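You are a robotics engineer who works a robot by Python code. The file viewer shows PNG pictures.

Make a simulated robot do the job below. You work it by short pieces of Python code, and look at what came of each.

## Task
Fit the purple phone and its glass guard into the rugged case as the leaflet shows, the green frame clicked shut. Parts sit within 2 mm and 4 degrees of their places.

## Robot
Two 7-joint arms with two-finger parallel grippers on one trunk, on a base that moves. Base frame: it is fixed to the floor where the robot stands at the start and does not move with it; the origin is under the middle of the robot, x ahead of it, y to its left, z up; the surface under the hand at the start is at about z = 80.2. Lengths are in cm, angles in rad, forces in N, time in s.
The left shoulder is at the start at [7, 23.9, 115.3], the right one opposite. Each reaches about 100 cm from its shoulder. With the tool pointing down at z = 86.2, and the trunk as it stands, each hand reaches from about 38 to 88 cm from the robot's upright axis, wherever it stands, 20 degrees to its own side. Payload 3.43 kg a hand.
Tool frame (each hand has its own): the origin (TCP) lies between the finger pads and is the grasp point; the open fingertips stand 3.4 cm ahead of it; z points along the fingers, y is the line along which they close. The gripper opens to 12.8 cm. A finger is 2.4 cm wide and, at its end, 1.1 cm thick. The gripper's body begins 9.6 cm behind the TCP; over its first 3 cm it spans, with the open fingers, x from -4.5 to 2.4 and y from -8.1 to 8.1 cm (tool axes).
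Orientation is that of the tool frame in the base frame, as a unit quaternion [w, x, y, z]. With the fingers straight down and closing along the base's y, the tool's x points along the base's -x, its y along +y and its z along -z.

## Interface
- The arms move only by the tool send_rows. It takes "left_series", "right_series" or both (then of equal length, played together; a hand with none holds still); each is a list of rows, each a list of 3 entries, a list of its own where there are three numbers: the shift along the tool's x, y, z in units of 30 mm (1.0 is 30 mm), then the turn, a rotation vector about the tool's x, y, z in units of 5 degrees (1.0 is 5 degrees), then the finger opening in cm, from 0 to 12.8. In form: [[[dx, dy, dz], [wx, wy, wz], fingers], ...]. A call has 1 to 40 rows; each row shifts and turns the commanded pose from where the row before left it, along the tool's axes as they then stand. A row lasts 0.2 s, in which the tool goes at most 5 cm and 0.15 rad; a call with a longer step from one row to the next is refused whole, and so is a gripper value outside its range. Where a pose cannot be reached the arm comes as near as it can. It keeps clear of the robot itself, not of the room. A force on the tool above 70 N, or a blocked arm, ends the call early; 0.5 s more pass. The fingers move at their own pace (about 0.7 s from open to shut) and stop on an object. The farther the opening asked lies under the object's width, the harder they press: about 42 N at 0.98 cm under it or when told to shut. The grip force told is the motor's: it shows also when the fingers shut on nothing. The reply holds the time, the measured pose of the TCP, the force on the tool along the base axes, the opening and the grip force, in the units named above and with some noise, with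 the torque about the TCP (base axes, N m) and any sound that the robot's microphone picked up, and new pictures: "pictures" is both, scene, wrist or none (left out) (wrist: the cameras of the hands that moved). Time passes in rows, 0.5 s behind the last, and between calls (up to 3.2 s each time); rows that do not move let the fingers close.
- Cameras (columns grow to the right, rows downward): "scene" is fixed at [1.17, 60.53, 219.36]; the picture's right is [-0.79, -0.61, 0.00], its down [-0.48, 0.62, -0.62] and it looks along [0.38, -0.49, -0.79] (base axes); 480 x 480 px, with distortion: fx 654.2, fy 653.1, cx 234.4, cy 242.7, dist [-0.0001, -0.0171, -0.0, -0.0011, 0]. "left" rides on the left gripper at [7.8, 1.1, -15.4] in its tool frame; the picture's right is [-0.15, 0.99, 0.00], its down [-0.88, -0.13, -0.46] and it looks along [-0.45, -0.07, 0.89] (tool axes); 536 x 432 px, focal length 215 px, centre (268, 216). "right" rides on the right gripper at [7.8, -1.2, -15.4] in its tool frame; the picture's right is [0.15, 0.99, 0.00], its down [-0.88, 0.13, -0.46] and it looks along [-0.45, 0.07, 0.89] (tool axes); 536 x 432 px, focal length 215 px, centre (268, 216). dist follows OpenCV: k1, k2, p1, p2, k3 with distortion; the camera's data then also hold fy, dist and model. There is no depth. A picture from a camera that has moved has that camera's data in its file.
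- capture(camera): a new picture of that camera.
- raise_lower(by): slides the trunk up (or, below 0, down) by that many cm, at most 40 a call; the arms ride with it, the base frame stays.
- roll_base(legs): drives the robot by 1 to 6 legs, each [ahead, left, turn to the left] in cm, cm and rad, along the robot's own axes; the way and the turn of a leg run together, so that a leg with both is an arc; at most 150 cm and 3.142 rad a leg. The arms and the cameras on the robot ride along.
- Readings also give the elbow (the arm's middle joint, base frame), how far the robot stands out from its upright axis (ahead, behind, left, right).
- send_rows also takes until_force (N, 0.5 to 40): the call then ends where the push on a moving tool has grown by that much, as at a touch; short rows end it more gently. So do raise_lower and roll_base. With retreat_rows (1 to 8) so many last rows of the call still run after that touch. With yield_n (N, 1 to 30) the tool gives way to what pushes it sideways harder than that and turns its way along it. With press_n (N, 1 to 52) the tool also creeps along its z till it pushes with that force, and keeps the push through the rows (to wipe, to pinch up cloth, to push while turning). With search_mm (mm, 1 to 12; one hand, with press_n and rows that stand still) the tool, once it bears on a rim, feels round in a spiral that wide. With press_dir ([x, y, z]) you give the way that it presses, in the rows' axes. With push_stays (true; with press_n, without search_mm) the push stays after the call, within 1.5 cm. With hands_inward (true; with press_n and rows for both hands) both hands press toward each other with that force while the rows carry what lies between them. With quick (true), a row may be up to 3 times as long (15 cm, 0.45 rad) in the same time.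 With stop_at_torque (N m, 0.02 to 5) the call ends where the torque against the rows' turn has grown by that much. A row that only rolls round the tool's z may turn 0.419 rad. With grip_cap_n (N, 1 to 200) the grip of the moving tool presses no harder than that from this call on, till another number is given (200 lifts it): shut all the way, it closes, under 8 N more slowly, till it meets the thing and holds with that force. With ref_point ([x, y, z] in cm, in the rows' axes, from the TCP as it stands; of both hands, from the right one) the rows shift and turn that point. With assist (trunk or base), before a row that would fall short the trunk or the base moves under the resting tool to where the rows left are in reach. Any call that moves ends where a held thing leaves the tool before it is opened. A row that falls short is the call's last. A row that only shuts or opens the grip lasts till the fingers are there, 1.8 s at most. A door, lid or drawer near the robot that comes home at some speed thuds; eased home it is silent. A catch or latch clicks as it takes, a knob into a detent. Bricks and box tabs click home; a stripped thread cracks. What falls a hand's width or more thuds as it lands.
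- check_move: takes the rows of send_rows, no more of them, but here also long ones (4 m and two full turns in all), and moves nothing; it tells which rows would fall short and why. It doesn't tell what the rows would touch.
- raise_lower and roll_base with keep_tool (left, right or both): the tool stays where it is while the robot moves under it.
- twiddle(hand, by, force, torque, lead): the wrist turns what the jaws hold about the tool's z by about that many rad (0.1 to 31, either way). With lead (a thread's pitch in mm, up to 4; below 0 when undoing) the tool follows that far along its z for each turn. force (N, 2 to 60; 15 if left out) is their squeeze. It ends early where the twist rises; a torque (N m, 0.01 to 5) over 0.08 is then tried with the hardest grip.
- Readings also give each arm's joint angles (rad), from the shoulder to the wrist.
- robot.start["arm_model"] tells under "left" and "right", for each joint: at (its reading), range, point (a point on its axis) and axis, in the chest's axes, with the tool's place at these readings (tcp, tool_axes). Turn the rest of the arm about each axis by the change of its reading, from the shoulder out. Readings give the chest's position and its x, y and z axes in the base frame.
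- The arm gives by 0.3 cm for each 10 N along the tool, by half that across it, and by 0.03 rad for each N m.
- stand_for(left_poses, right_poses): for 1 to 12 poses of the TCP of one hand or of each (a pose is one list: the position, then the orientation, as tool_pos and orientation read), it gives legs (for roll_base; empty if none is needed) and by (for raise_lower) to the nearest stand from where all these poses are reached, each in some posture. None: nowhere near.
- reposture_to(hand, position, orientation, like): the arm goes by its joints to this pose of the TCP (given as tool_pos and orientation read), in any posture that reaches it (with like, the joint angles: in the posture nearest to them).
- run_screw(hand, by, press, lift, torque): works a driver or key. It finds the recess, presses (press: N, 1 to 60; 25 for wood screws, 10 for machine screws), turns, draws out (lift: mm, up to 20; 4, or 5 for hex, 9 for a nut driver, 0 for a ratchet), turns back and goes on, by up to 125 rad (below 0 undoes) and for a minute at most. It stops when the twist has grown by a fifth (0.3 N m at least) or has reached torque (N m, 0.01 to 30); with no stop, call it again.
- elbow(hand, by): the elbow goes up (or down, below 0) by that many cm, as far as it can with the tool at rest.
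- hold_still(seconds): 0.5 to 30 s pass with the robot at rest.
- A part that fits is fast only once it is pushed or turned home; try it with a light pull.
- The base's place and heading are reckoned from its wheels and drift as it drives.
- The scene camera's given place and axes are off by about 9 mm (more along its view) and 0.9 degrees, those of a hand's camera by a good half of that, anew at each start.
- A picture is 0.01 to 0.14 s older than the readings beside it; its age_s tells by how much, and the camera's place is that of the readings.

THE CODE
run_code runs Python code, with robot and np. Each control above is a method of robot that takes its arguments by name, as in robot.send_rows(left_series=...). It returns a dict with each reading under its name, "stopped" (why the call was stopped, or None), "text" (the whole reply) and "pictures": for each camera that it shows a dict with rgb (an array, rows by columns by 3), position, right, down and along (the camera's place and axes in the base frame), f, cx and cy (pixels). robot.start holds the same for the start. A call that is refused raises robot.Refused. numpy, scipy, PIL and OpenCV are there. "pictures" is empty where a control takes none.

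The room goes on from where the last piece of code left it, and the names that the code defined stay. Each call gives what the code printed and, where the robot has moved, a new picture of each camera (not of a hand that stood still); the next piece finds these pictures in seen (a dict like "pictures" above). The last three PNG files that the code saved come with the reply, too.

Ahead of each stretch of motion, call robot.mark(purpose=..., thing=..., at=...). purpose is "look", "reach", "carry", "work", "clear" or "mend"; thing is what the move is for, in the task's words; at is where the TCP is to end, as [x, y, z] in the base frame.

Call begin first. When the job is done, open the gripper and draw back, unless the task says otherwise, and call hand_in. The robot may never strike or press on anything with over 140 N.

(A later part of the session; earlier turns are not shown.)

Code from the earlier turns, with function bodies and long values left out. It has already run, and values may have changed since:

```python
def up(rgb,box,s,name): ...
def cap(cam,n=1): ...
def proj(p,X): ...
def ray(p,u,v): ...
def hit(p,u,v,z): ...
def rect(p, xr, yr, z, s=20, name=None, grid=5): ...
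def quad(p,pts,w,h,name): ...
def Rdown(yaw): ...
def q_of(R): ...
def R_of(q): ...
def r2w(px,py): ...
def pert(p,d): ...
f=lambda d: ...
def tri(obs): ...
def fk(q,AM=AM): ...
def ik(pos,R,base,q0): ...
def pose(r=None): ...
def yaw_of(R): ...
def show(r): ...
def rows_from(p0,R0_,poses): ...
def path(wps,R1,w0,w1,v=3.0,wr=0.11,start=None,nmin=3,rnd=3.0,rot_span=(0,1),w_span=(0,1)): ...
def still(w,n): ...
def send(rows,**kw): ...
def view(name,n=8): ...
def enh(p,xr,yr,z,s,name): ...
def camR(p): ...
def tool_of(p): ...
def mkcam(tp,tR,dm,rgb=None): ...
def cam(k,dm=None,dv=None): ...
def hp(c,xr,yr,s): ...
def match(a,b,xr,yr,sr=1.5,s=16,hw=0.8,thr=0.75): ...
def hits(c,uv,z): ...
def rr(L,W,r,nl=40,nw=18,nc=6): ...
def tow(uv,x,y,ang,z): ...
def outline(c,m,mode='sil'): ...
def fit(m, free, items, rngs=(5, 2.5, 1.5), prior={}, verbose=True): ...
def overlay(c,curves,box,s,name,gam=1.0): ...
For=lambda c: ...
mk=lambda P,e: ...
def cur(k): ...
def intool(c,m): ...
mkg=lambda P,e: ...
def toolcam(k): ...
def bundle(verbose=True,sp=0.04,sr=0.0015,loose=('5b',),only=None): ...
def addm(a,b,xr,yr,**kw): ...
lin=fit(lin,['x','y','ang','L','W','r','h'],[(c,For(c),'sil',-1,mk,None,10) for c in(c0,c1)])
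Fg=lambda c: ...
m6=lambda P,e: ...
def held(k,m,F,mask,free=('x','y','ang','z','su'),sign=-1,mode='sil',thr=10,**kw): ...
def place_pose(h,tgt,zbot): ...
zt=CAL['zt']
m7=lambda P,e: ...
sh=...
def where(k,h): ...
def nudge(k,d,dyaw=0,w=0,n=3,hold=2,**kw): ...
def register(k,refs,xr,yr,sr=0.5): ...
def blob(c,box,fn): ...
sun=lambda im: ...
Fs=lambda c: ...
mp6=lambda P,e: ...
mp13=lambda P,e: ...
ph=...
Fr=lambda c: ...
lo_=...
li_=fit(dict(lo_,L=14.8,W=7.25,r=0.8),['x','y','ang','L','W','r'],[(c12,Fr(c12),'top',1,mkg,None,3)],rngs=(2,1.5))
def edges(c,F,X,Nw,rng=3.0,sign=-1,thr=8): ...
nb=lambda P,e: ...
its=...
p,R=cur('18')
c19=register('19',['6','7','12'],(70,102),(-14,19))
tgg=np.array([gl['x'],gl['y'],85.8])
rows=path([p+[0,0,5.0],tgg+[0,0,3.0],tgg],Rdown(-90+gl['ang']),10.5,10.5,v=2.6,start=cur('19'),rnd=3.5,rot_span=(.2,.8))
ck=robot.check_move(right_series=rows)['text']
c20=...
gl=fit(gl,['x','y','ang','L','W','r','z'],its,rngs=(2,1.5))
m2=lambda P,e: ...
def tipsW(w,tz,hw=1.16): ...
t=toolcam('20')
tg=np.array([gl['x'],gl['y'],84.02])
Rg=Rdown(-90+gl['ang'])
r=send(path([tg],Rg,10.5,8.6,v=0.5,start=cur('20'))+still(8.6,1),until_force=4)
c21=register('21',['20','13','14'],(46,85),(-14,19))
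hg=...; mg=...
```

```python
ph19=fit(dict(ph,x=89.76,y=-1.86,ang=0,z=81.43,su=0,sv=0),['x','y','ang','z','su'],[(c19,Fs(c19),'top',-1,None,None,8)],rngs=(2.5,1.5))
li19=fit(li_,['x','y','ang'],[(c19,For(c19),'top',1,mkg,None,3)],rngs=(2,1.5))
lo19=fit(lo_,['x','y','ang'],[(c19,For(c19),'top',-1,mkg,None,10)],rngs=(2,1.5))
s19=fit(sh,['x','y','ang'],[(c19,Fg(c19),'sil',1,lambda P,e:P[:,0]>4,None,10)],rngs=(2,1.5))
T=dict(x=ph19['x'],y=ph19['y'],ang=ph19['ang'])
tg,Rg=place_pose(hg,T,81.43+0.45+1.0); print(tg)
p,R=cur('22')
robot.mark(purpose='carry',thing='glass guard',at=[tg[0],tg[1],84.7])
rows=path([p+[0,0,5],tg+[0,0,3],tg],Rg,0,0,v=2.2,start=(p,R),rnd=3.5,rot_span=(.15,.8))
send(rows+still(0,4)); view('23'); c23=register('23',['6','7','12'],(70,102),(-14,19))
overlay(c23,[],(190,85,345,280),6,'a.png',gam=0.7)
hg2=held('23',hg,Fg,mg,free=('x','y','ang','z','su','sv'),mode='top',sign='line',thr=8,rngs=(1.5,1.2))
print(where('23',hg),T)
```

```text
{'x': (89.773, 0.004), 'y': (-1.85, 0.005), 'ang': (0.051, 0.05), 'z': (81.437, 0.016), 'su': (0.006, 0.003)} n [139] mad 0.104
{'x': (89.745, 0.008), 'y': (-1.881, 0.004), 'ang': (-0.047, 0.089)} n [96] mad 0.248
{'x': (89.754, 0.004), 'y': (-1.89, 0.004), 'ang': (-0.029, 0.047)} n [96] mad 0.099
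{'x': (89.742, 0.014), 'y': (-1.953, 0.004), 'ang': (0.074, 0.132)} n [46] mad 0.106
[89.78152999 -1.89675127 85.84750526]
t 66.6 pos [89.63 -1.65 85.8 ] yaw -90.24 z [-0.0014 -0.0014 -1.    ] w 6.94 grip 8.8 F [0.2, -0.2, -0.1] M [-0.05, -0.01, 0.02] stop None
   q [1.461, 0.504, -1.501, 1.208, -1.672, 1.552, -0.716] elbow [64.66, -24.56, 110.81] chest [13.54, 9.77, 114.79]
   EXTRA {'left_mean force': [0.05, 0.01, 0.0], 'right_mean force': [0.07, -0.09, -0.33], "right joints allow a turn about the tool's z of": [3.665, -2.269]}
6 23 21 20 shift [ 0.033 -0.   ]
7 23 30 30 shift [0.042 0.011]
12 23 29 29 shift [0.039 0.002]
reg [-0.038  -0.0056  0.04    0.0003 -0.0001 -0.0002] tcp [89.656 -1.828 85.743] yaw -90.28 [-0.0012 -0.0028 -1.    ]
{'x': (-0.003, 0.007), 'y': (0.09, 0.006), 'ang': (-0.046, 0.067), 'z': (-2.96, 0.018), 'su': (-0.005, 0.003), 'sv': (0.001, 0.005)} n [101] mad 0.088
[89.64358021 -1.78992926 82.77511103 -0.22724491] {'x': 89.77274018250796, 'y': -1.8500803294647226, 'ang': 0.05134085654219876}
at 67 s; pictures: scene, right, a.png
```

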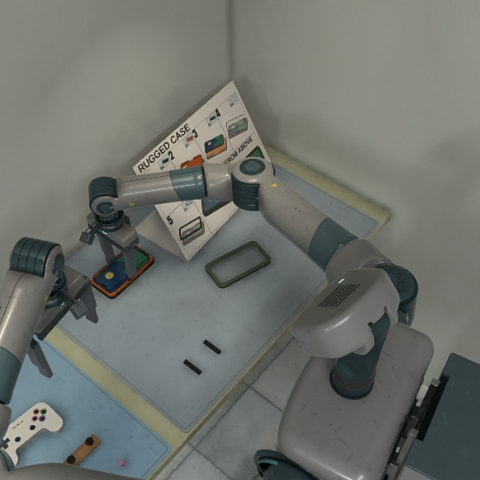

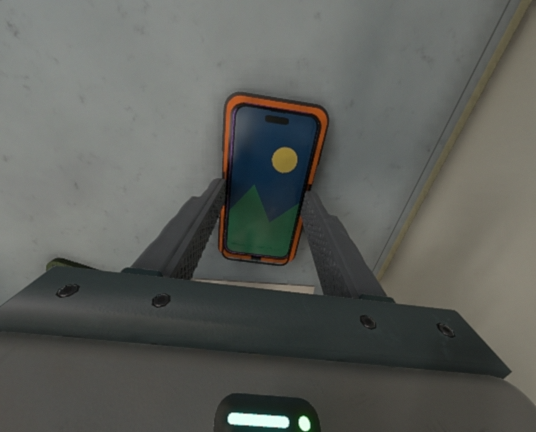

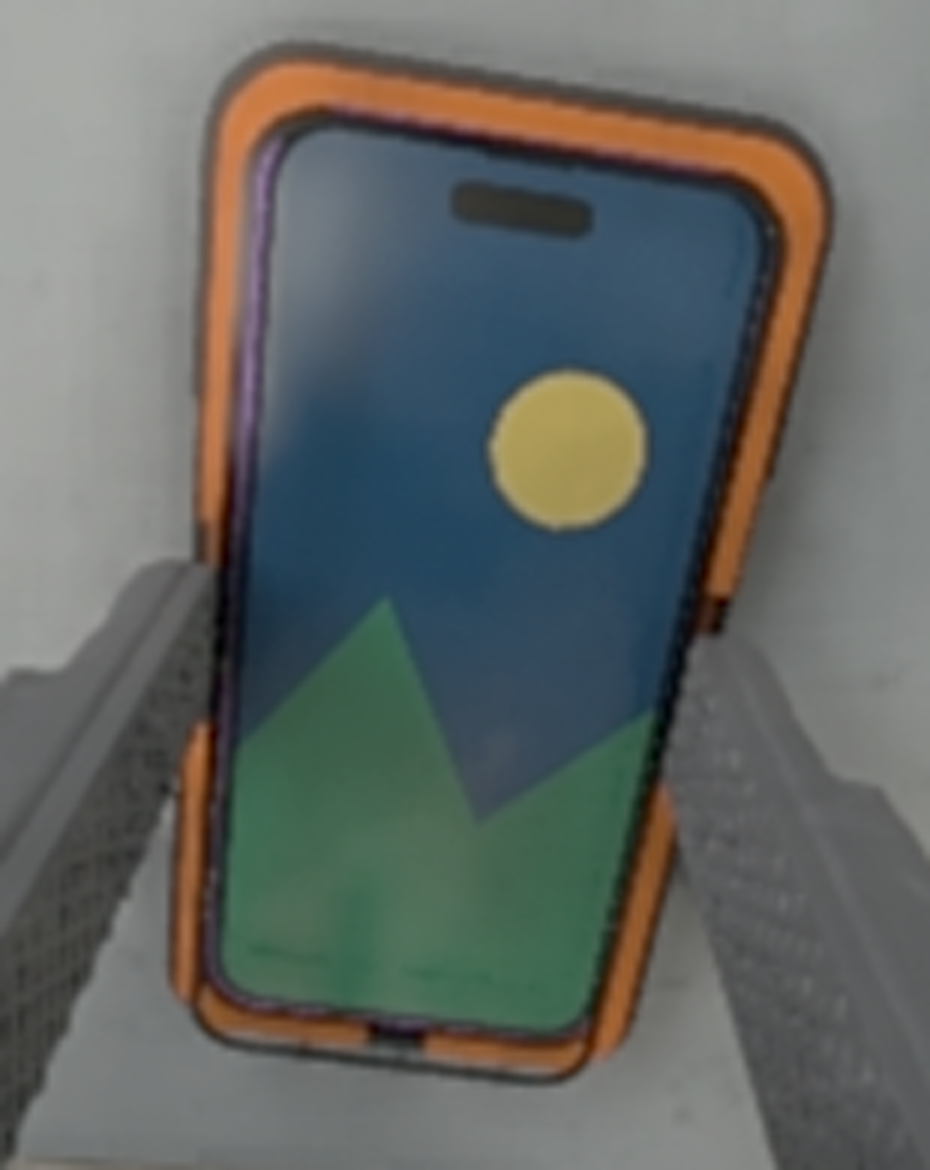

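```python
T.update(x=89.76,y=-1.88)
nudge('23',[0.02,-0.04,-0.92],0.1,n=5,hold=3,until_force=2.5)
view('24'); c24=register('24',['6','7','12'],(70,102),(-14,19)); print(where('24',hg),T)
```

```text
t 68.4 pos [89.72 -1.65 84.99] yaw -89.84 z [-0.0014 -0.0014 -1.    ] w 6.94 grip 8.4 F [-0.4, 0.0, 0.0] M [0.01, 0.0, 0.0] stop None
   q [1.45, 0.501, -1.503, 1.197, -1.676, 1.539, -0.731] elbow [64.59, -24.67, 110.36] chest [13.54, 9.77, 114.79]
   EXTRA {'left_mean force': [0.12, -0.24, -0.27], 'right_mean force': [0.12, -0.02, -0.14], "right joints allow a turn about the tool's z of": [3.665, -2.269]}
6 24 21 21 shift [-0.029 -0.003]
7 24 32 32 shift [-0.054 -0.006]
12 24 25 25 shift [-0.045 -0.008]
reg [ 0.0516  0.004  -0.0746  0.0002  0.0009  0.0004] tcp [89.766 -1.893 84.913] yaw -89.79 [-0.0036 -0.0012 -1.    ]
[89.74630131 -1.8498562  81.94535764  0.25582598] {'x': 89.76, 'y': -1.88, 'ang': 0.05134085654219876}
at 68 s; pictures: scene, right
```

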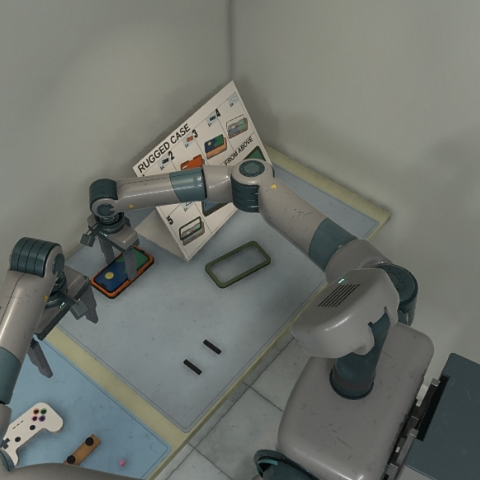

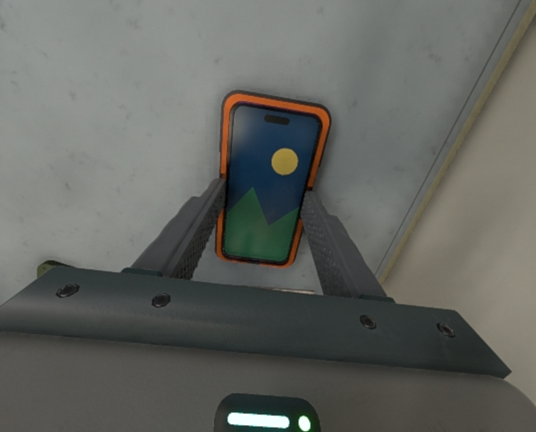

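```python
nudge('24',[0.01,-0.03,-0.55],-0.1,n=8,hold=0,until_force=2.5)
view('25'); c25=register('25',['6','7','12'],(70,102),(-14,19)); print(where('25',hg),T)
overlay(c25,[],(190,80,345,280),6,'a.png',gam=0.7)
```

```text
t 70.4 pos [89.66 -1.78 84.86] yaw -89.84 z [-0.0014 -0.0014 -1.    ] w 6.94 grip 8.7 F [-0.2, -0.6, 0.2] M [0.04, -0.07, -0.02] stop stopped in row 7 (right hand): the force on the tool changed by as much as was asked; the commanded pose now lies on the row's line, as far along as the tool got
   q [1.447, 0.503, -1.504, 1.201, -1.679, 1.536, -0.728] elbow [64.49, -24.75, 110.1] chest [13.53, 9.77, 114.79]
   EXTRA {"right joints allow a turn about the tool's z of": [3.665, -2.269], 'stopped in row 7 (right hand)': "the force on the tool changed by as much as was asked; the commanded pose now lies on the row's line, as far along as the tool got"}
6 25 20 20 shift [0.071 0.054]
7 25 31 31 shift [0.081 0.061]
12 25 24 24 shift [0.075 0.051]
reg [-0.0657 -0.049   0.0396 -0.0008  0.0007  0.0001] tcp [89.701 -1.914 84.723] yaw -89.85 [-0.0009 -0.0013 -1.    ]
[89.68944526 -1.87084388 81.75570408  0.19667337] {'x': 89.76, 'y': -1.88, 'ang': 0.05134085654219876}
at 70 s; pictures: scene, a.png
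```

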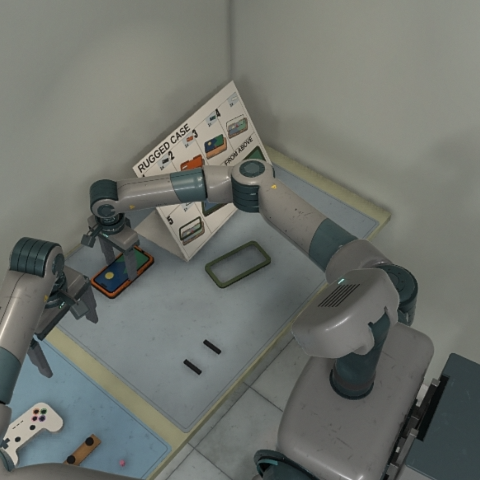

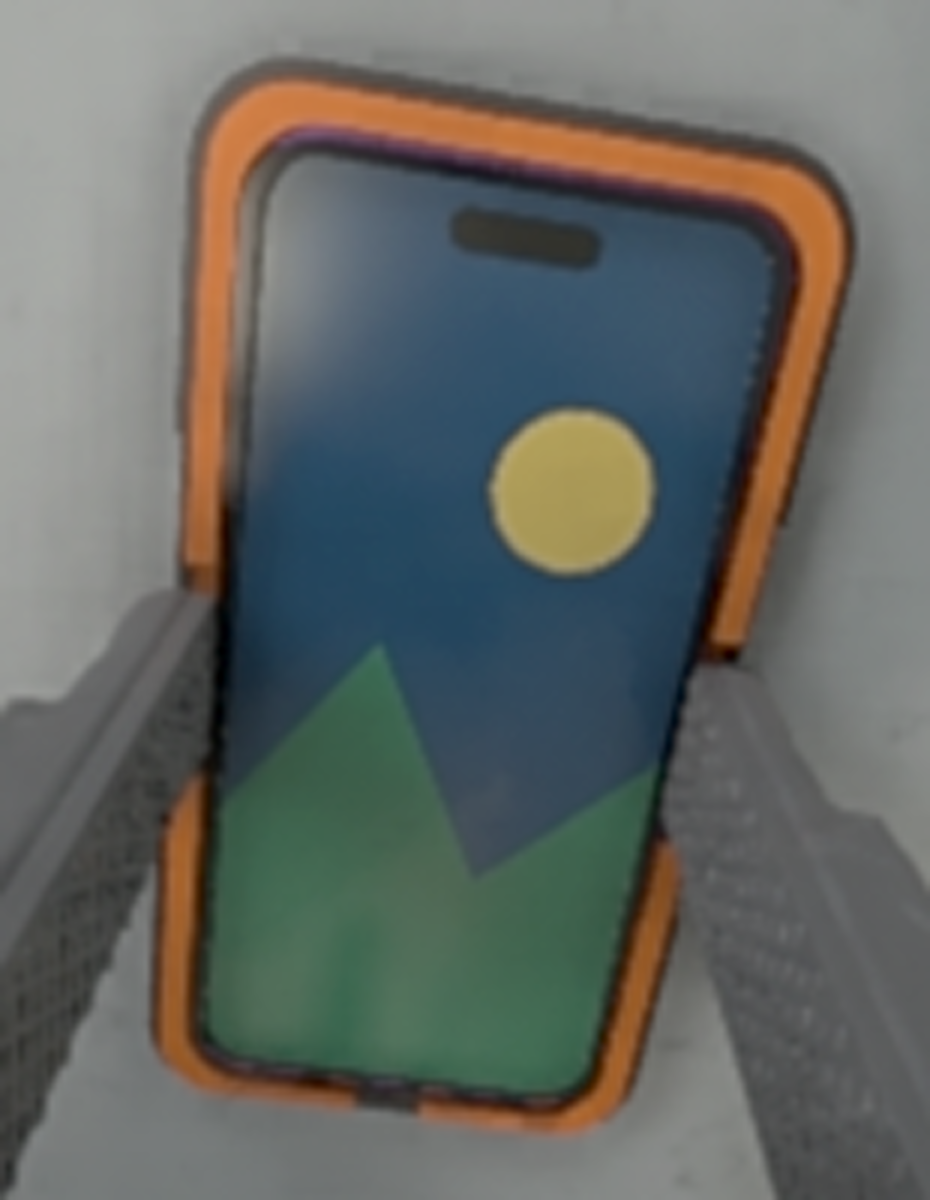

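```python
robot.mark(purpose='clear',thing='glass guard',at=[89.7,-1.9,88])
send(still(7.5,1)+still(10.5,1))
view('26',12); c26=register('26',['6','7','12'],(70,102),(-14,19))
overlay(c26,[],(190,80,345,280),6,'a.png',gam=0.7)
g=dict(c26); g['rgb']=(255*(c26['rgb']/255.)**0.6).astype(np.uint8); rect(g,(84.5,95),(-11,7),81.5,70,'b.png',grid=0)
g=dict(c19); g['rgb']=(255*(c19['rgb']/255.)**0.6).astype(np.uint8); rect(g,(84.5,95),(-11,7),81.5,70,'c.png',grid=0)
g26=fit(dict(gl,x=89.7,y=-1.87,ang=0.2,z=81.52),['x','y','ang'],[(c26,Fg(c26),'top','line',None,None,5)],rngs=(1.5,1.2))
```

```text
t 71.7 pos [89.65 -1.81 84.88] yaw -89.84 z [-0.0042 -0.0014 -1.    ] w 10.44 grip 0.1 F [-0.1, 0.1, 0.6] M [0.01, -0.03, 0.0] stop None
   q [1.447, 0.503, -1.503, 1.199, -1.676, 1.539, -0.731] elbow [64.28, -24.67, 110.08] chest [13.53, 9.77, 114.79]
   EXTRA {'left_mean force': [-0.18, 0.05, -0.02], 'right_mean force': [-0.01, -0.1, 0.08], "right joints allow a turn about the tool's z of": [3.665, -2.269]}
6 26 21 21 shift [0.029 0.02 ]
7 26 28 28 shift [0.03 0.03]
12 26 23 23 shift [0.031 0.023]
reg [-0.0277 -0.0266  0.0184  0.0006 -0.0002  0.0008] tcp [89.698 -1.939 84.756] yaw -89.80 [-0.0047 -0.0023 -1.    ]
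{'x': (89.684, 0.005), 'y': (-1.867, 0.005), 'ang': (0.072, 0.071)} n [121] mad 0.117
at 72 s; pictures: scene, right, a.png, b.png, c.png
```

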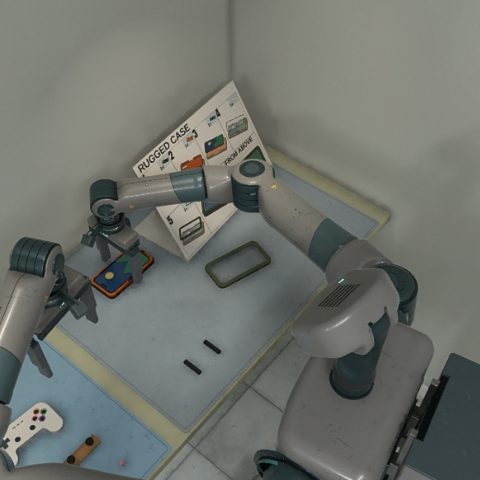

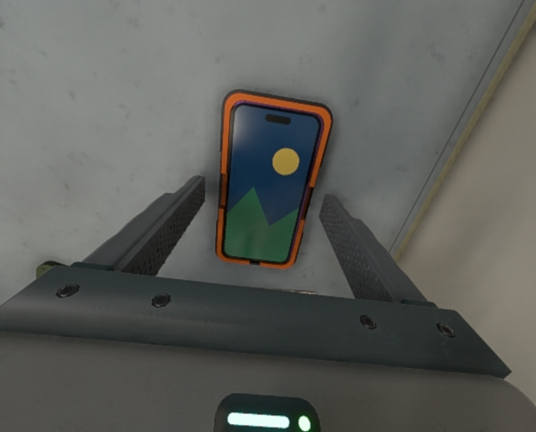

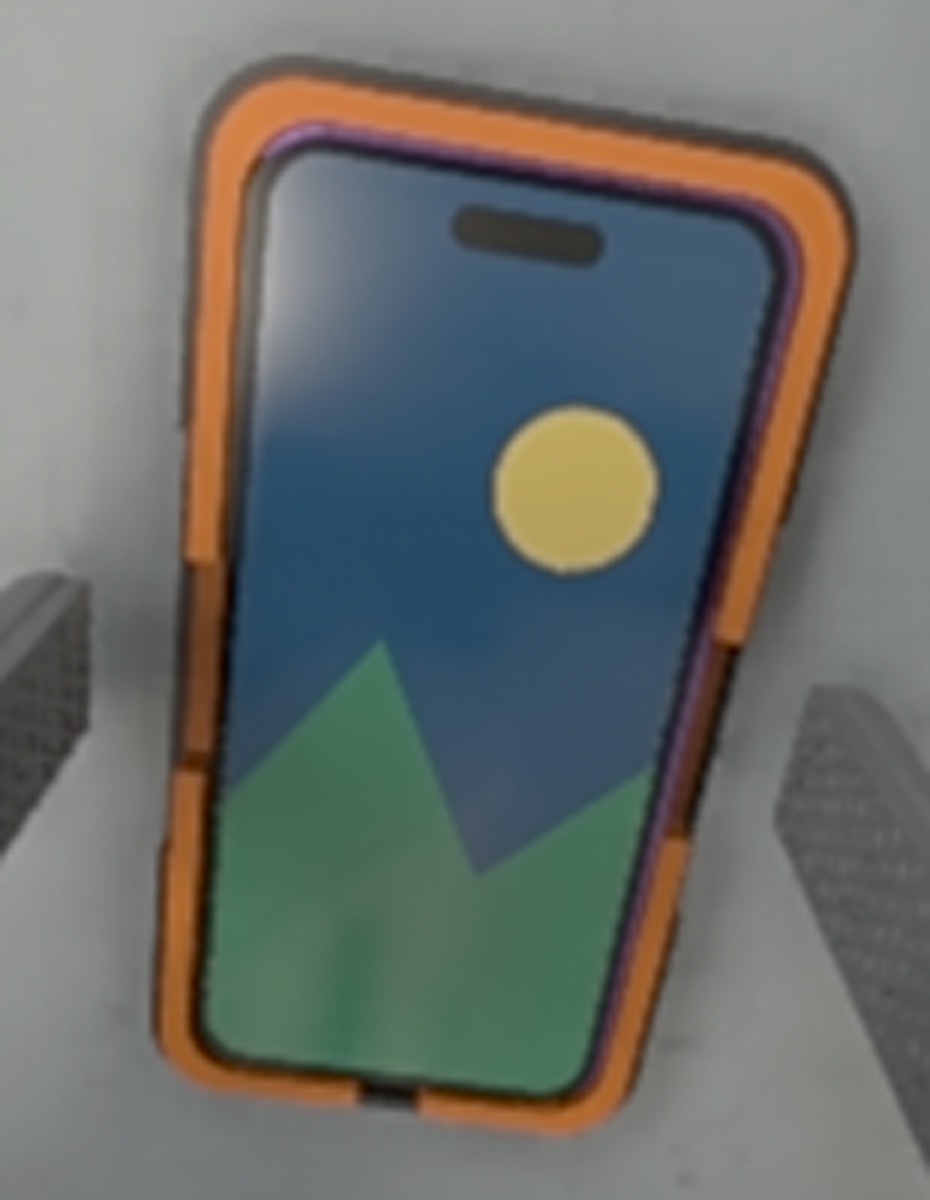

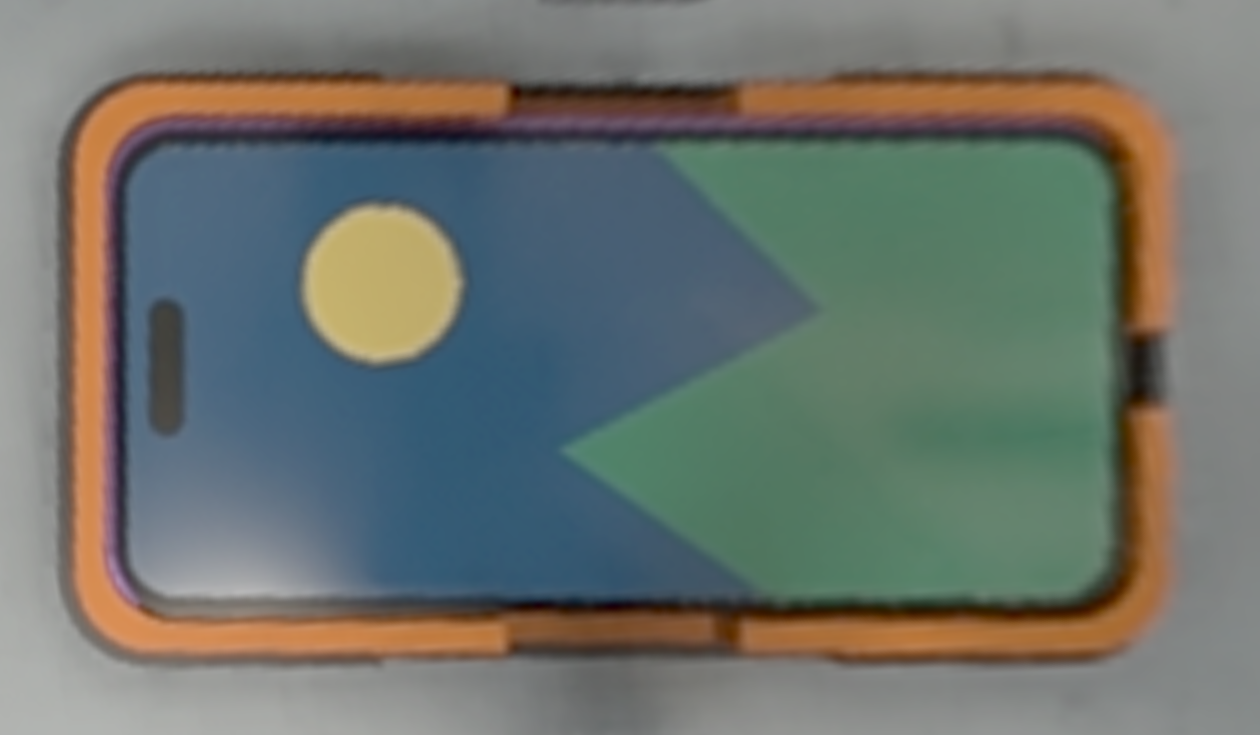

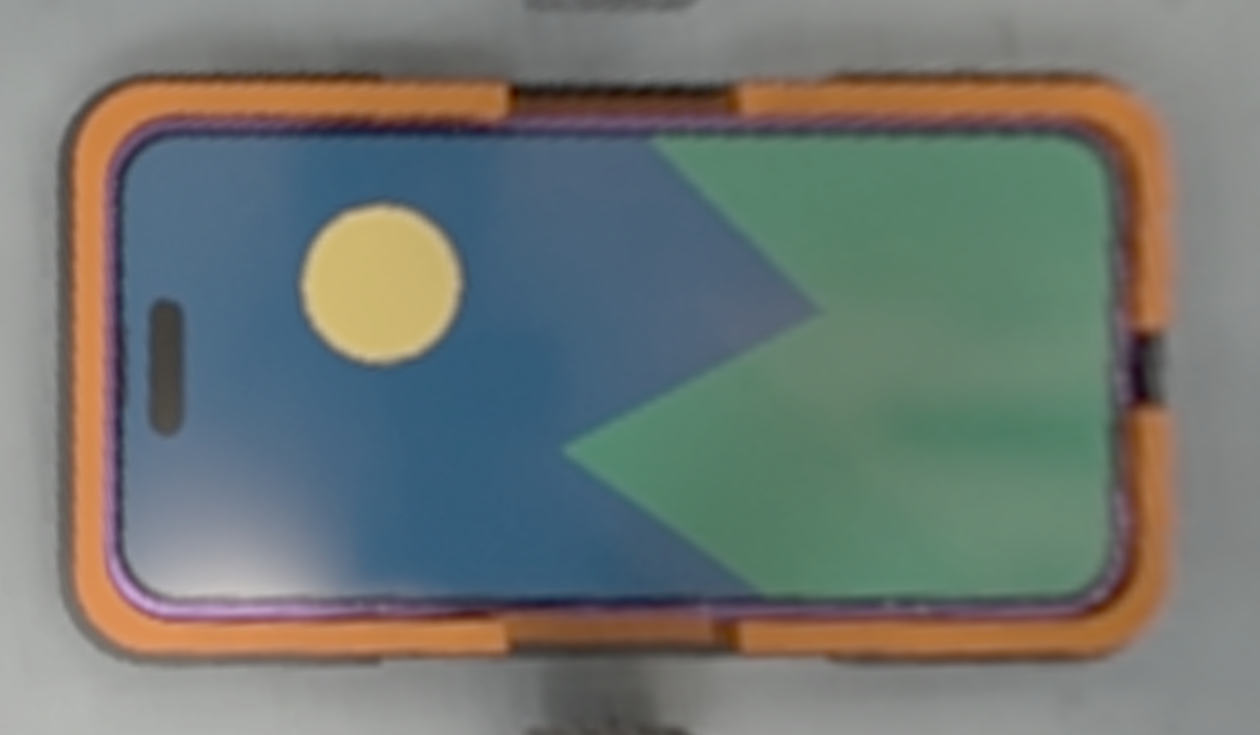

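```python
Fgr=lambda c:c['rgb'][...,2].astype(float)
c0=cam('0'); fr=dict(x=67.7,y=-22.2,ang=-18,L=16.3,W=8.7,r=1.4,z=zt,h=0.7)
fr=fit(fr,['x','y','ang','L','W'],[(c0,Fgr(c0),'sil',1,lambda P,e:~((P[:,1]>0)&(P[:,0]>0)),None,8)])
p,R=cur('26'); tgf=np.array([fr['x']+0.1,fr['y'],85.8])
rows=path([p+[0,0,5.0],[72,-5,90],tgf+[0,0,3.5],tgf],Rdown(-90+fr['ang']),10.5,12,v=2.8,start=(p,R),rnd=4,rot_span=(.3,.85),w_span=(.5,.7))
ck=robot.check_move(right_series=rows)['text']; print(len(rows),ck)
if ck.startswith('every'):
    robot.mark(purpose='reach',thing='green frame',at=[tgf[0],tgf[1],83.75])
    send(rows+still(12,2)); view('27'); c27=register('27',['5b','20','13'],(46,80),(-40,0))
    overlay(c27,[],(190,80,345,280),6,'a.png',gam=0.7)
```

```text
{'x': (67.67, 0.011), 'y': (-22.575, 0.012), 'ang': (-17.646, 0.122), 'L': (16.386, 0.026), 'W': (8.771, 0.02)} n [105] mad 0.091
23 every row is in reach
t 77.5 pos [ 67.63 -22.36  85.6 ] yaw -107.82 z [ 0.0004  0.0028 -1.    ] w 11.96 grip 0.0 F [0.3, 0.5, 0.7] M [0.0, -0.01, 0.01] stop None
   q [1.363, 1.218, -1.468, 2.075, -1.679, 1.522, -0.253] elbow [46.39, -48.86, 111.38] chest [13.4, 9.68, 114.6]
   EXTRA {'left_mean force': [0.21, 0.21, 0.1], 'right_mean force': [-0.05, 0.16, 0.01], "right joints allow a turn about the tool's z of": [3.142, -2.618]}
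5b 27 33 33 shift [ 0.07  -0.106]
few 20 27 0
few 13 27 0
reg [-0.062   0.0855 -0.0093  0.0001  0.0023 -0.0027] tcp [ 67.776 -22.445  85.534] yaw -107.91 [-0.0011  0.0009 -1.    ]
at 78 s; pictures: scene, right, a.png
```

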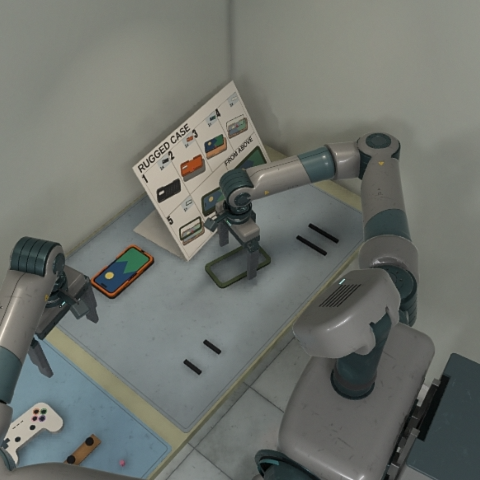

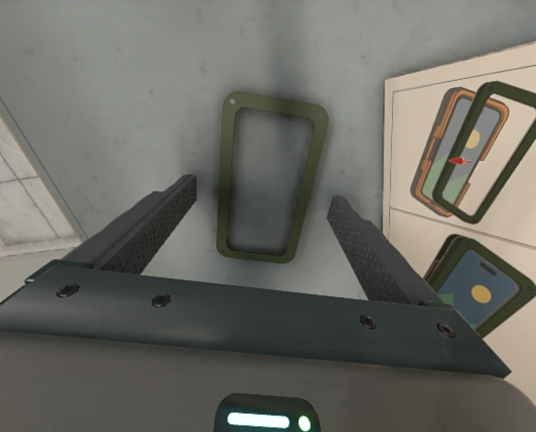

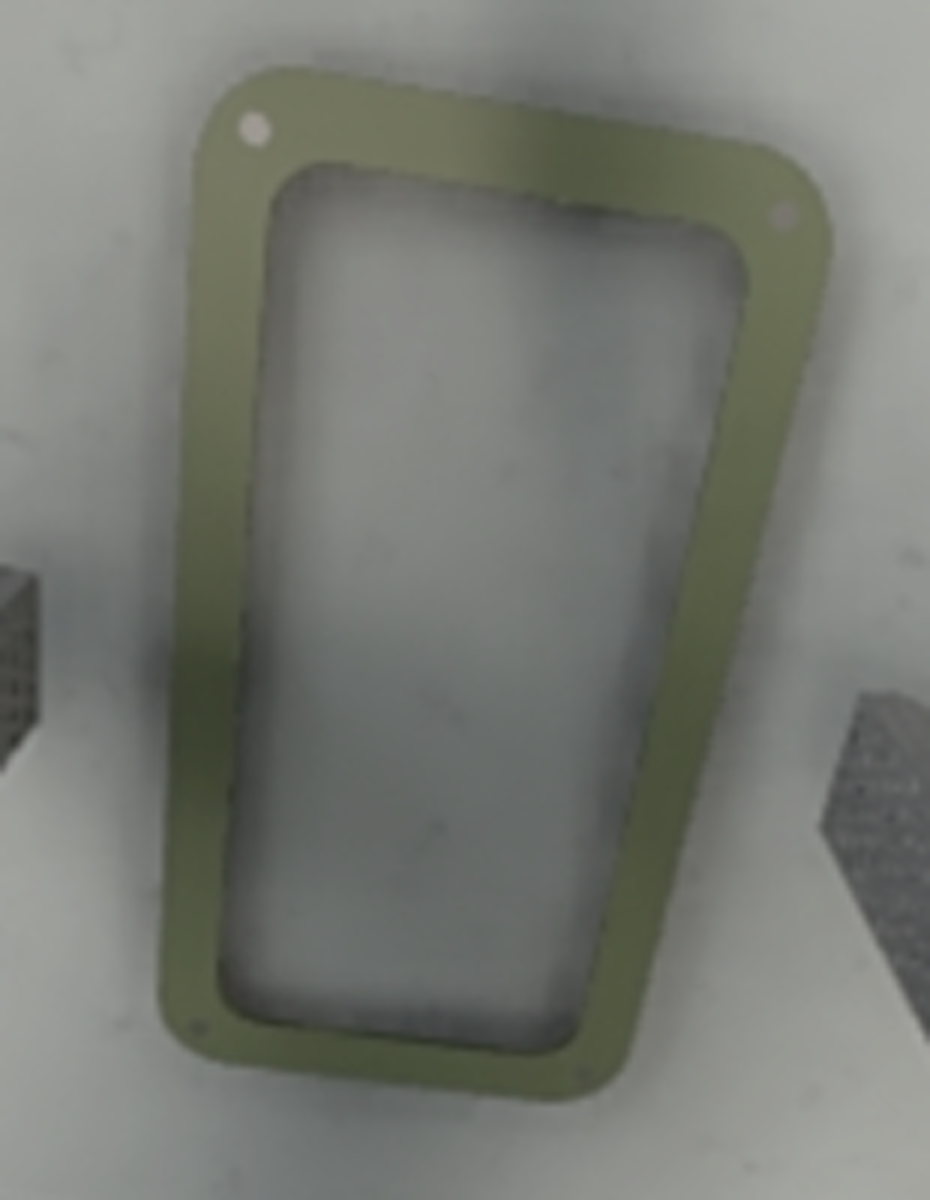

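```python
Fgb=lambda c:(c['rgb'][...,1].astype(float)-c['rgb'][...,2])/(c['rgb'][...,1].astype(float)+8)*150
c5=cam('5b'); m5=lambda P,e:((P[:,0]>6.5)&(P[:,1]>-3.8))|((P[:,1]>0)&(P[:,0]>0))
fr=fit(dict(fr,x=67.75),['x','y','ang','L','W','r','h'],[(c27,Fgr(c27),'sil',1,None,None,6),(c5,Fgr(c5),'sil',1,m5,None,8)])
fw=fit(dict(fr,L=14.2,W=6.6,r=0.7,u0=0,v0=0),['u0','v0','L','W','r'],[(c27,Fgb(c27),'top',1,None,None,6)])
fo=fit(dict(fr,u0=0,v0=0),['u0','v0','L','W','r'],[(c27,Fgb(c27),'top',-1,None,None,6)])
def spot(c,uv,rad=4):
    F=Fgb(c); u,v=int(round(uv[0])),int(round(uv[1])); w=F[v-rad:v+rad+1,u-rad:u+rad+1]; yy,xx=np.mgrid[v-rad:v+rad+1,u-rad:u+rad+1]
    w=np.clip(np.percentile(w,70)*0.85-w,0,None)*(np.hypot(xx-uv[0],yy-uv[1])<rad); return (w*xx).sum()/w.sum(),(w*yy).sum()/w.sum()
sc=[spot(c27,(190+a/6-.5,80+b/6-.5),r_) for a,b,r_ in[(255,129,4),(783,213,4),(198,1027,3),(584,1074,3)]]
W_=np.array([hit(c27,*s_,zt+fr['h']) for s_ in sc]); print(W_,W_.mean(0))
overlay(c27,[(outline(c27,fr,'sil')[0],(255,0,0)),(outline(c27,fw,'top')[0],(255,0,0))],(190,80,345,280),6,'a.png',gam=0.7)
overlay(c5,[(outline(c5,fr,'top')[0],(255,0,0)),(W_,(0,0,255))],(265,105,375,250),8,'b.png',gam=0.7)
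overlay(c27,[],(400,70,536,335),4.5,'c.png',gam=0.7)
```

```text
{'x': (67.732, 0.005), 'y': (-22.573, 0.024), 'ang': (-17.722, 0.048), 'L': (16.413, 0.052), 'W': (8.821, 0.031), 'r': (1.448, 0.022), 'h': (0.637, 0.06)} n [140, 46] mad 0.092
{'u0': (0.049, 0.006), 'v0': (0.007, 0.004), 'L': (14.131, 0.013), 'W': (6.612, 0.009), 'r': (0.932, 0.03)} n [140] mad 0.143
{'u0': (0.021, 0.006), 'v0': (-0.005, 0.004), 'L': (16.339, 0.012), 'W': (8.755, 0.009), 'r': (1.42, 0.024)} n [140] mad 0.103
[[ 66.54118555 -14.42302623  80.79090929]
 [ 73.41660128 -16.61640005  80.79090929]
 [ 62.02963834 -28.56631152  80.79090929]
 [ 68.953897   -30.86938735  80.79090929]] [ 67.73533054 -22.61878129  80.79090929]
at 78 s; pictures: a.png, b.png, c.png
```

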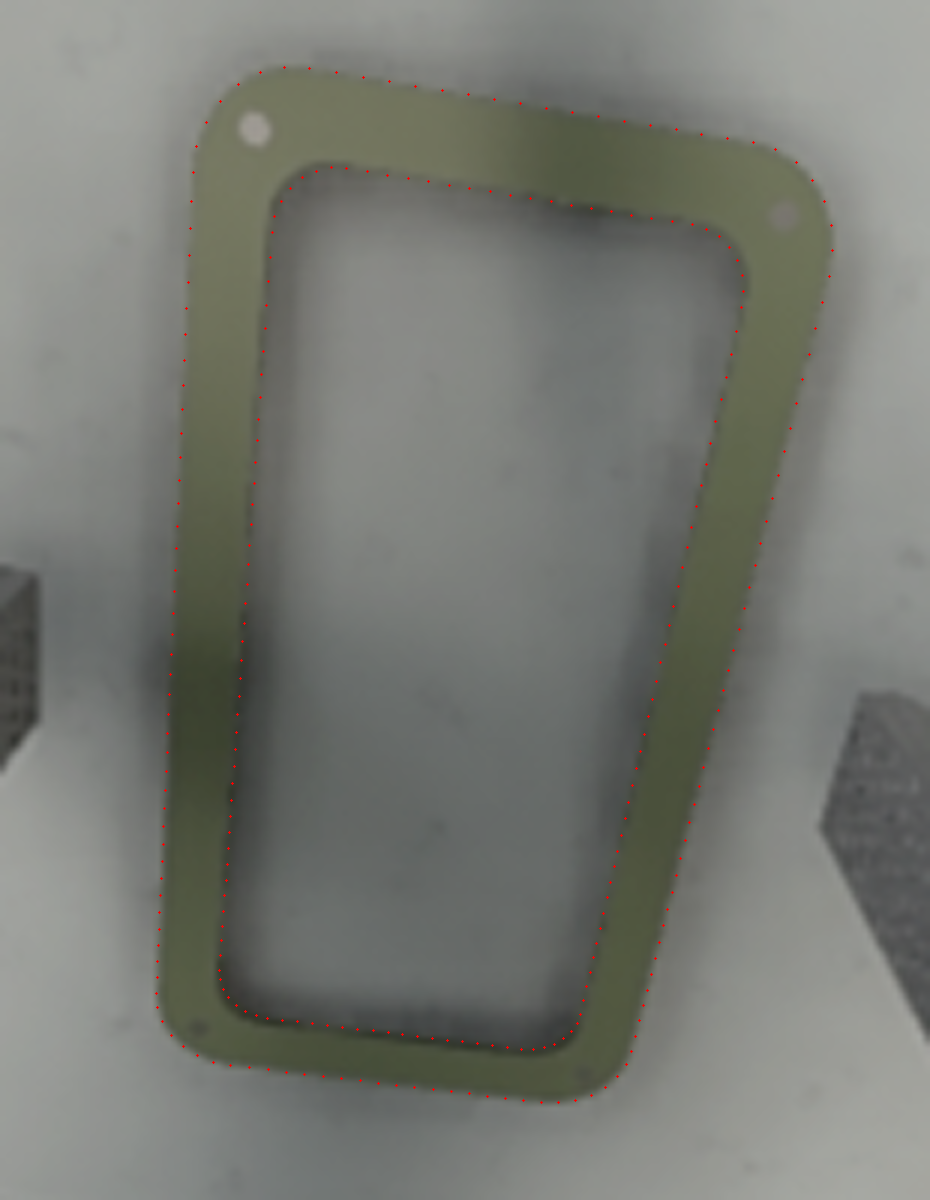

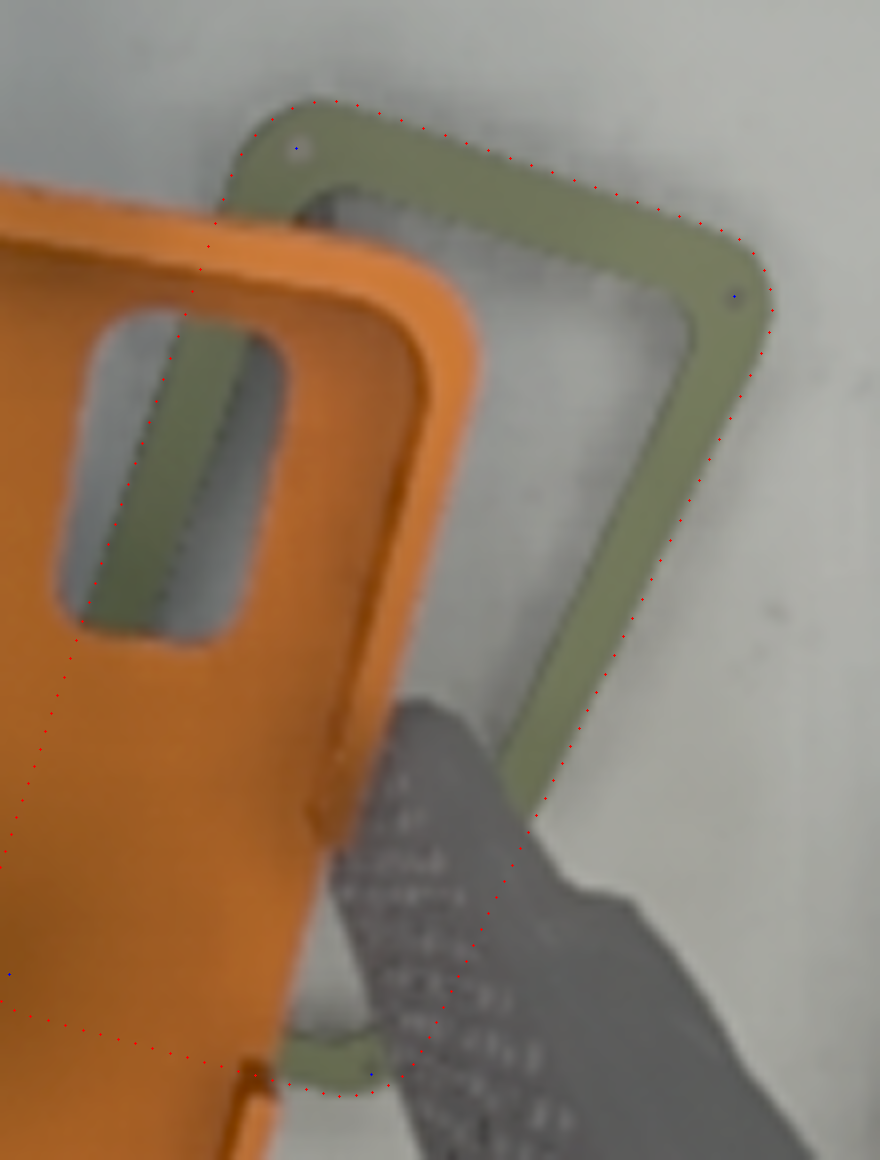

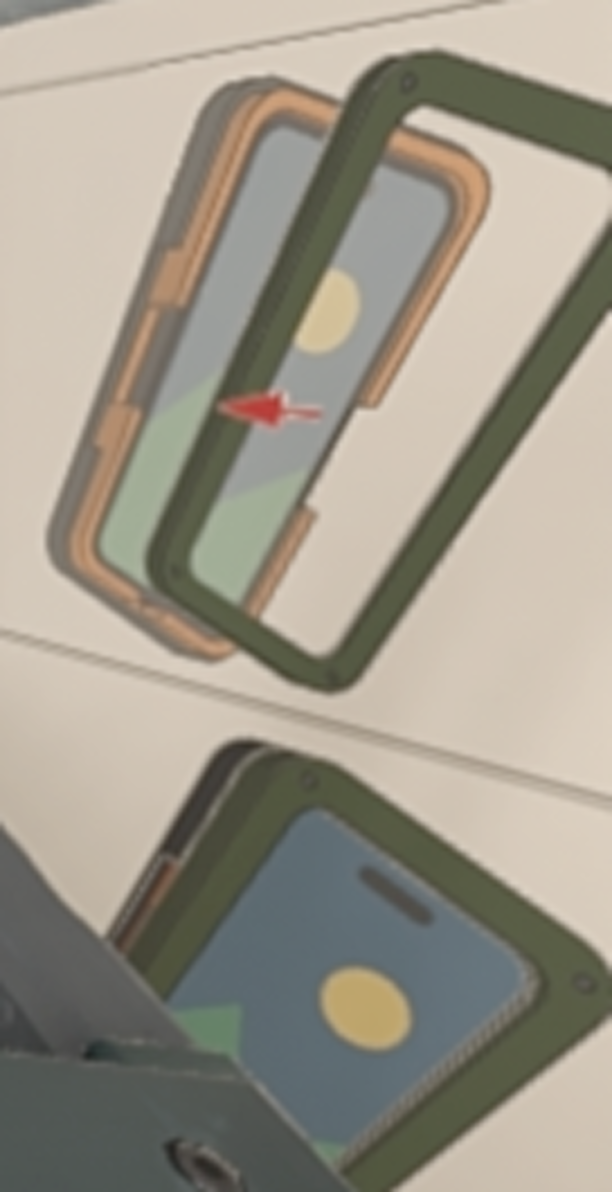

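```python
fr.update(L=16.34,W=8.755,r=1.42)
tg=np.array([fr['x'],fr['y'],83.7]); Rg=Rdown(-90+fr['ang'])
robot.mark(purpose='reach',thing='green frame',at=tg.tolist())
r=send(path([tg],Rg,12,10.4,v=0.5,start=cur('27'))+still(10.4,1),until_force=4)
view('28'); c28=register('28',['27','5b'],(46,80),(-40,0))
if not r['stopped'] and abs(c28['tp'][2]-83.7)<0.1:
    send(still(0,3),grip_cap_n=38)
    view('29'); c29=register('29',['27','5b'],(46,80),(-40,0))
    mf=lambda P,e:(np.abs(P[:,0])>2.4)
    hf=held('29',dict(fr,x=0,y=0,ang=0,z=-3.55,su=0,sv=0),Fgb,mf,free=('x','y','ang','z','su','sv'),mode='top',thr=6)
```

```text
t 79.2 pos [ 67.65 -22.52  84.02] yaw -107.98 z [ 0.0049  0.0035 -1.    ] w 10.48 grip 0.1 F [-0.3, 0.7, -0.3] M [-0.02, -0.01, -0.01] stop None
   q [1.33, 1.218, -1.478, 2.072, -1.714, 1.487, -0.255] elbow [46.44, -49.14, 110.91] chest [13.39, 9.68, 114.6]
   EXTRA {"right joints allow a turn about the tool's z of": [3.142, -2.618]}
27 28 39 37 shift [-0.267  0.019]
5b 28 27 27 shift [-0.278  0.023]
reg [ 0.2079 -0.0261 -0.1086 -0.0001 -0.001   0.0002] tcp [ 67.754 -22.594  83.818] yaw -107.93 [ 0.0038  0.0024 -1.    ]
at 79 s; pictures: scene, right
```

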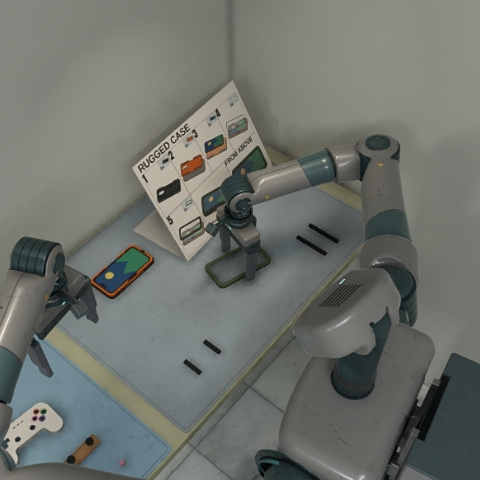

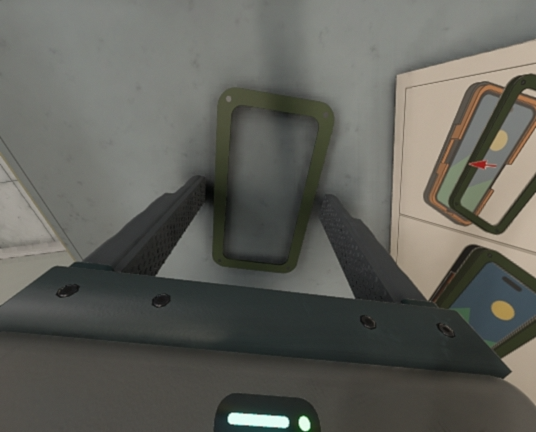

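```python
send([[[0,0,0.15/3],[0,0,0],10.0],[[0,0,0],[0,0,0],9.6]]+still(0,3),grip_cap_n=38)
view('29'); c29=register('29',['27','5b'],(46,80),(-40,0))
mf=lambda P,e:(np.abs(P[:,0])>2.4)
hf=held('29',dict(fr,x=0,y=0,ang=0,z=-3.55,su=0,sv=0),Fgb,mf,free=('x','y','ang','z','su','sv'),mode='top',thr=6)
```

```text
t 80.7 pos [ 67.77 -22.43  83.74] yaw -107.98 z [ 0.0049  0.0035 -1.    ] w 8.71 grip 41.6 F [-0.1, -0.3, 0.7] M [0.01, 0.01, -0.01] stop None
   q [1.326, 1.216, -1.487, 2.066, -1.719, 1.477, -0.255] elbow [46.64, -48.6, 110.95] chest [13.37, 9.63, 115.1]
   EXTRA {'left_mean force': [0.26, -0.44, 0.16], 'right_mean force': [0.21, -0.04, 0.28], "right joints allow a turn about the tool's z of": [3.142, -2.618]}
27 29 38 37 shift [-0.11   0.128]
5b 29 27 27 shift [-0.119  0.127]
reg [ 0.0458 -0.1367 -0.1228 -0.0018  0.0005 -0.0015] tcp [ 67.817 -22.577  83.676] yaw -107.93 [ 0.0043  0.0027 -1.    ]
{'x': (-0.003, 0.008), 'y': (-0.01, 0.005), 'ang': (0.209, 0.059), 'z': (-3.47, 0.012), 'su': (0.0, 0.002), 'sv': (-0.0, 0.005)} n [112] mad 0.106
at 81 s; pictures: scene, right
```

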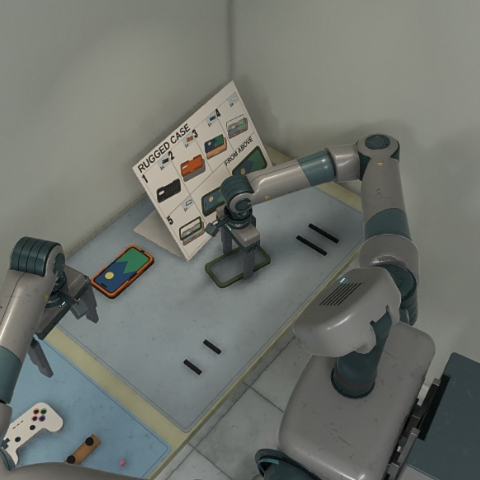

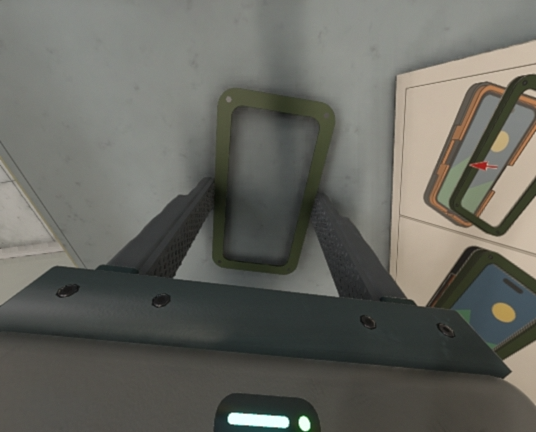

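```python
lo26=fit(lo_,['x','y','ang'],[(c26,For(c26),'top',-1,mkg,None,10)],rngs=(2,1.5))
T=dict(x=lo26['x'],y=lo26['y']-0.02,ang=lo26['ang'])
tg,Rg=place_pose(hf,T,81.55+1.1); print(tg)
p,R=cur('29')
robot.mark(purpose='carry',thing='green frame',at=[tg[0],tg[1],84.5])
rows=path([p+[0,0,6],[72,-1,90],tg+[0,0,3],tg],Rg,0,0,v=2.4,start=(p,R),rnd=4,rot_span=(.15,.7))
ck=robot.check_move(right_series=rows)['text']; print(len(rows),ck)
send(rows+still(0,4)); view('30'); c30=register('30',['6','7','12','26'],(70,102),(-14,19))
overlay(c30,[(outline(c30,lo26,'top')[0],(0,255,0))],(190,75,345,285),6,'a.png',gam=0.7)
hf2=held('30',hf,Fgb,mf,free=('x','y','ang','z','su','sv'),mode='top',thr=6,rngs=(2,1.5))
print(where('30',hf),T)
```

```text
{'x': (89.752, 0.004), 'y': (-1.891, 0.004), 'ang': (-0.053, 0.046)} n [96] mad 0.097
[89.75491321 -1.90045102 86.12023905]
29 every row is in reach
t 87.3 pos [89.68 -1.64 86.17] yaw -90.00 z [ 0.  0. -1.] w 8.71 grip 41.9 F [0.3, -0.8, 0.0] M [0.01, 0.02, 0.01] stop None
   q [1.459, 0.506, -1.489, 1.213, -1.677, 1.557, -0.719] elbow [64.36, -24.86, 111.22] chest [13.39, 9.82, 114.81]
   EXTRA {'left_mean force': [0.33, -0.18, 0.17], 'right_mean force': [-0.06, 0.11, -0.04], "right joints allow a turn about the tool's z of": [3.665, -2.269]}
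6 30 16 16 shift [ 0.11  -0.038]
7 30 31 31 shift [ 0.115 -0.038]
12 30 24 24 shift [ 0.111 -0.046]
26 30 40 40 shift [ 0.122 -0.047]
reg [-0.0945  0.0433  0.0058  0.0002  0.002  -0.0005] tcp [89.653 -1.844 86.05 ] yaw -89.91 [ 0.0013  0.0003 -1.    ]
{'x': (-0.004, 0.008), 'y': (-0.003, 0.005), 'ang': (0.183, 0.068), 'z': (-3.504, 0.012), 'su': (-0.004, 0.002), 'sv': (-0.001, 0.004)} n [112] mad 0.101
[89.65399811 -1.85294121 82.57926589  0.29633014] {'x': 89.75178580171111, 'y': -1.9105570825448266, 'ang': -0.05333186289799481}
at 87 s; pictures: scene, right, a.png
```

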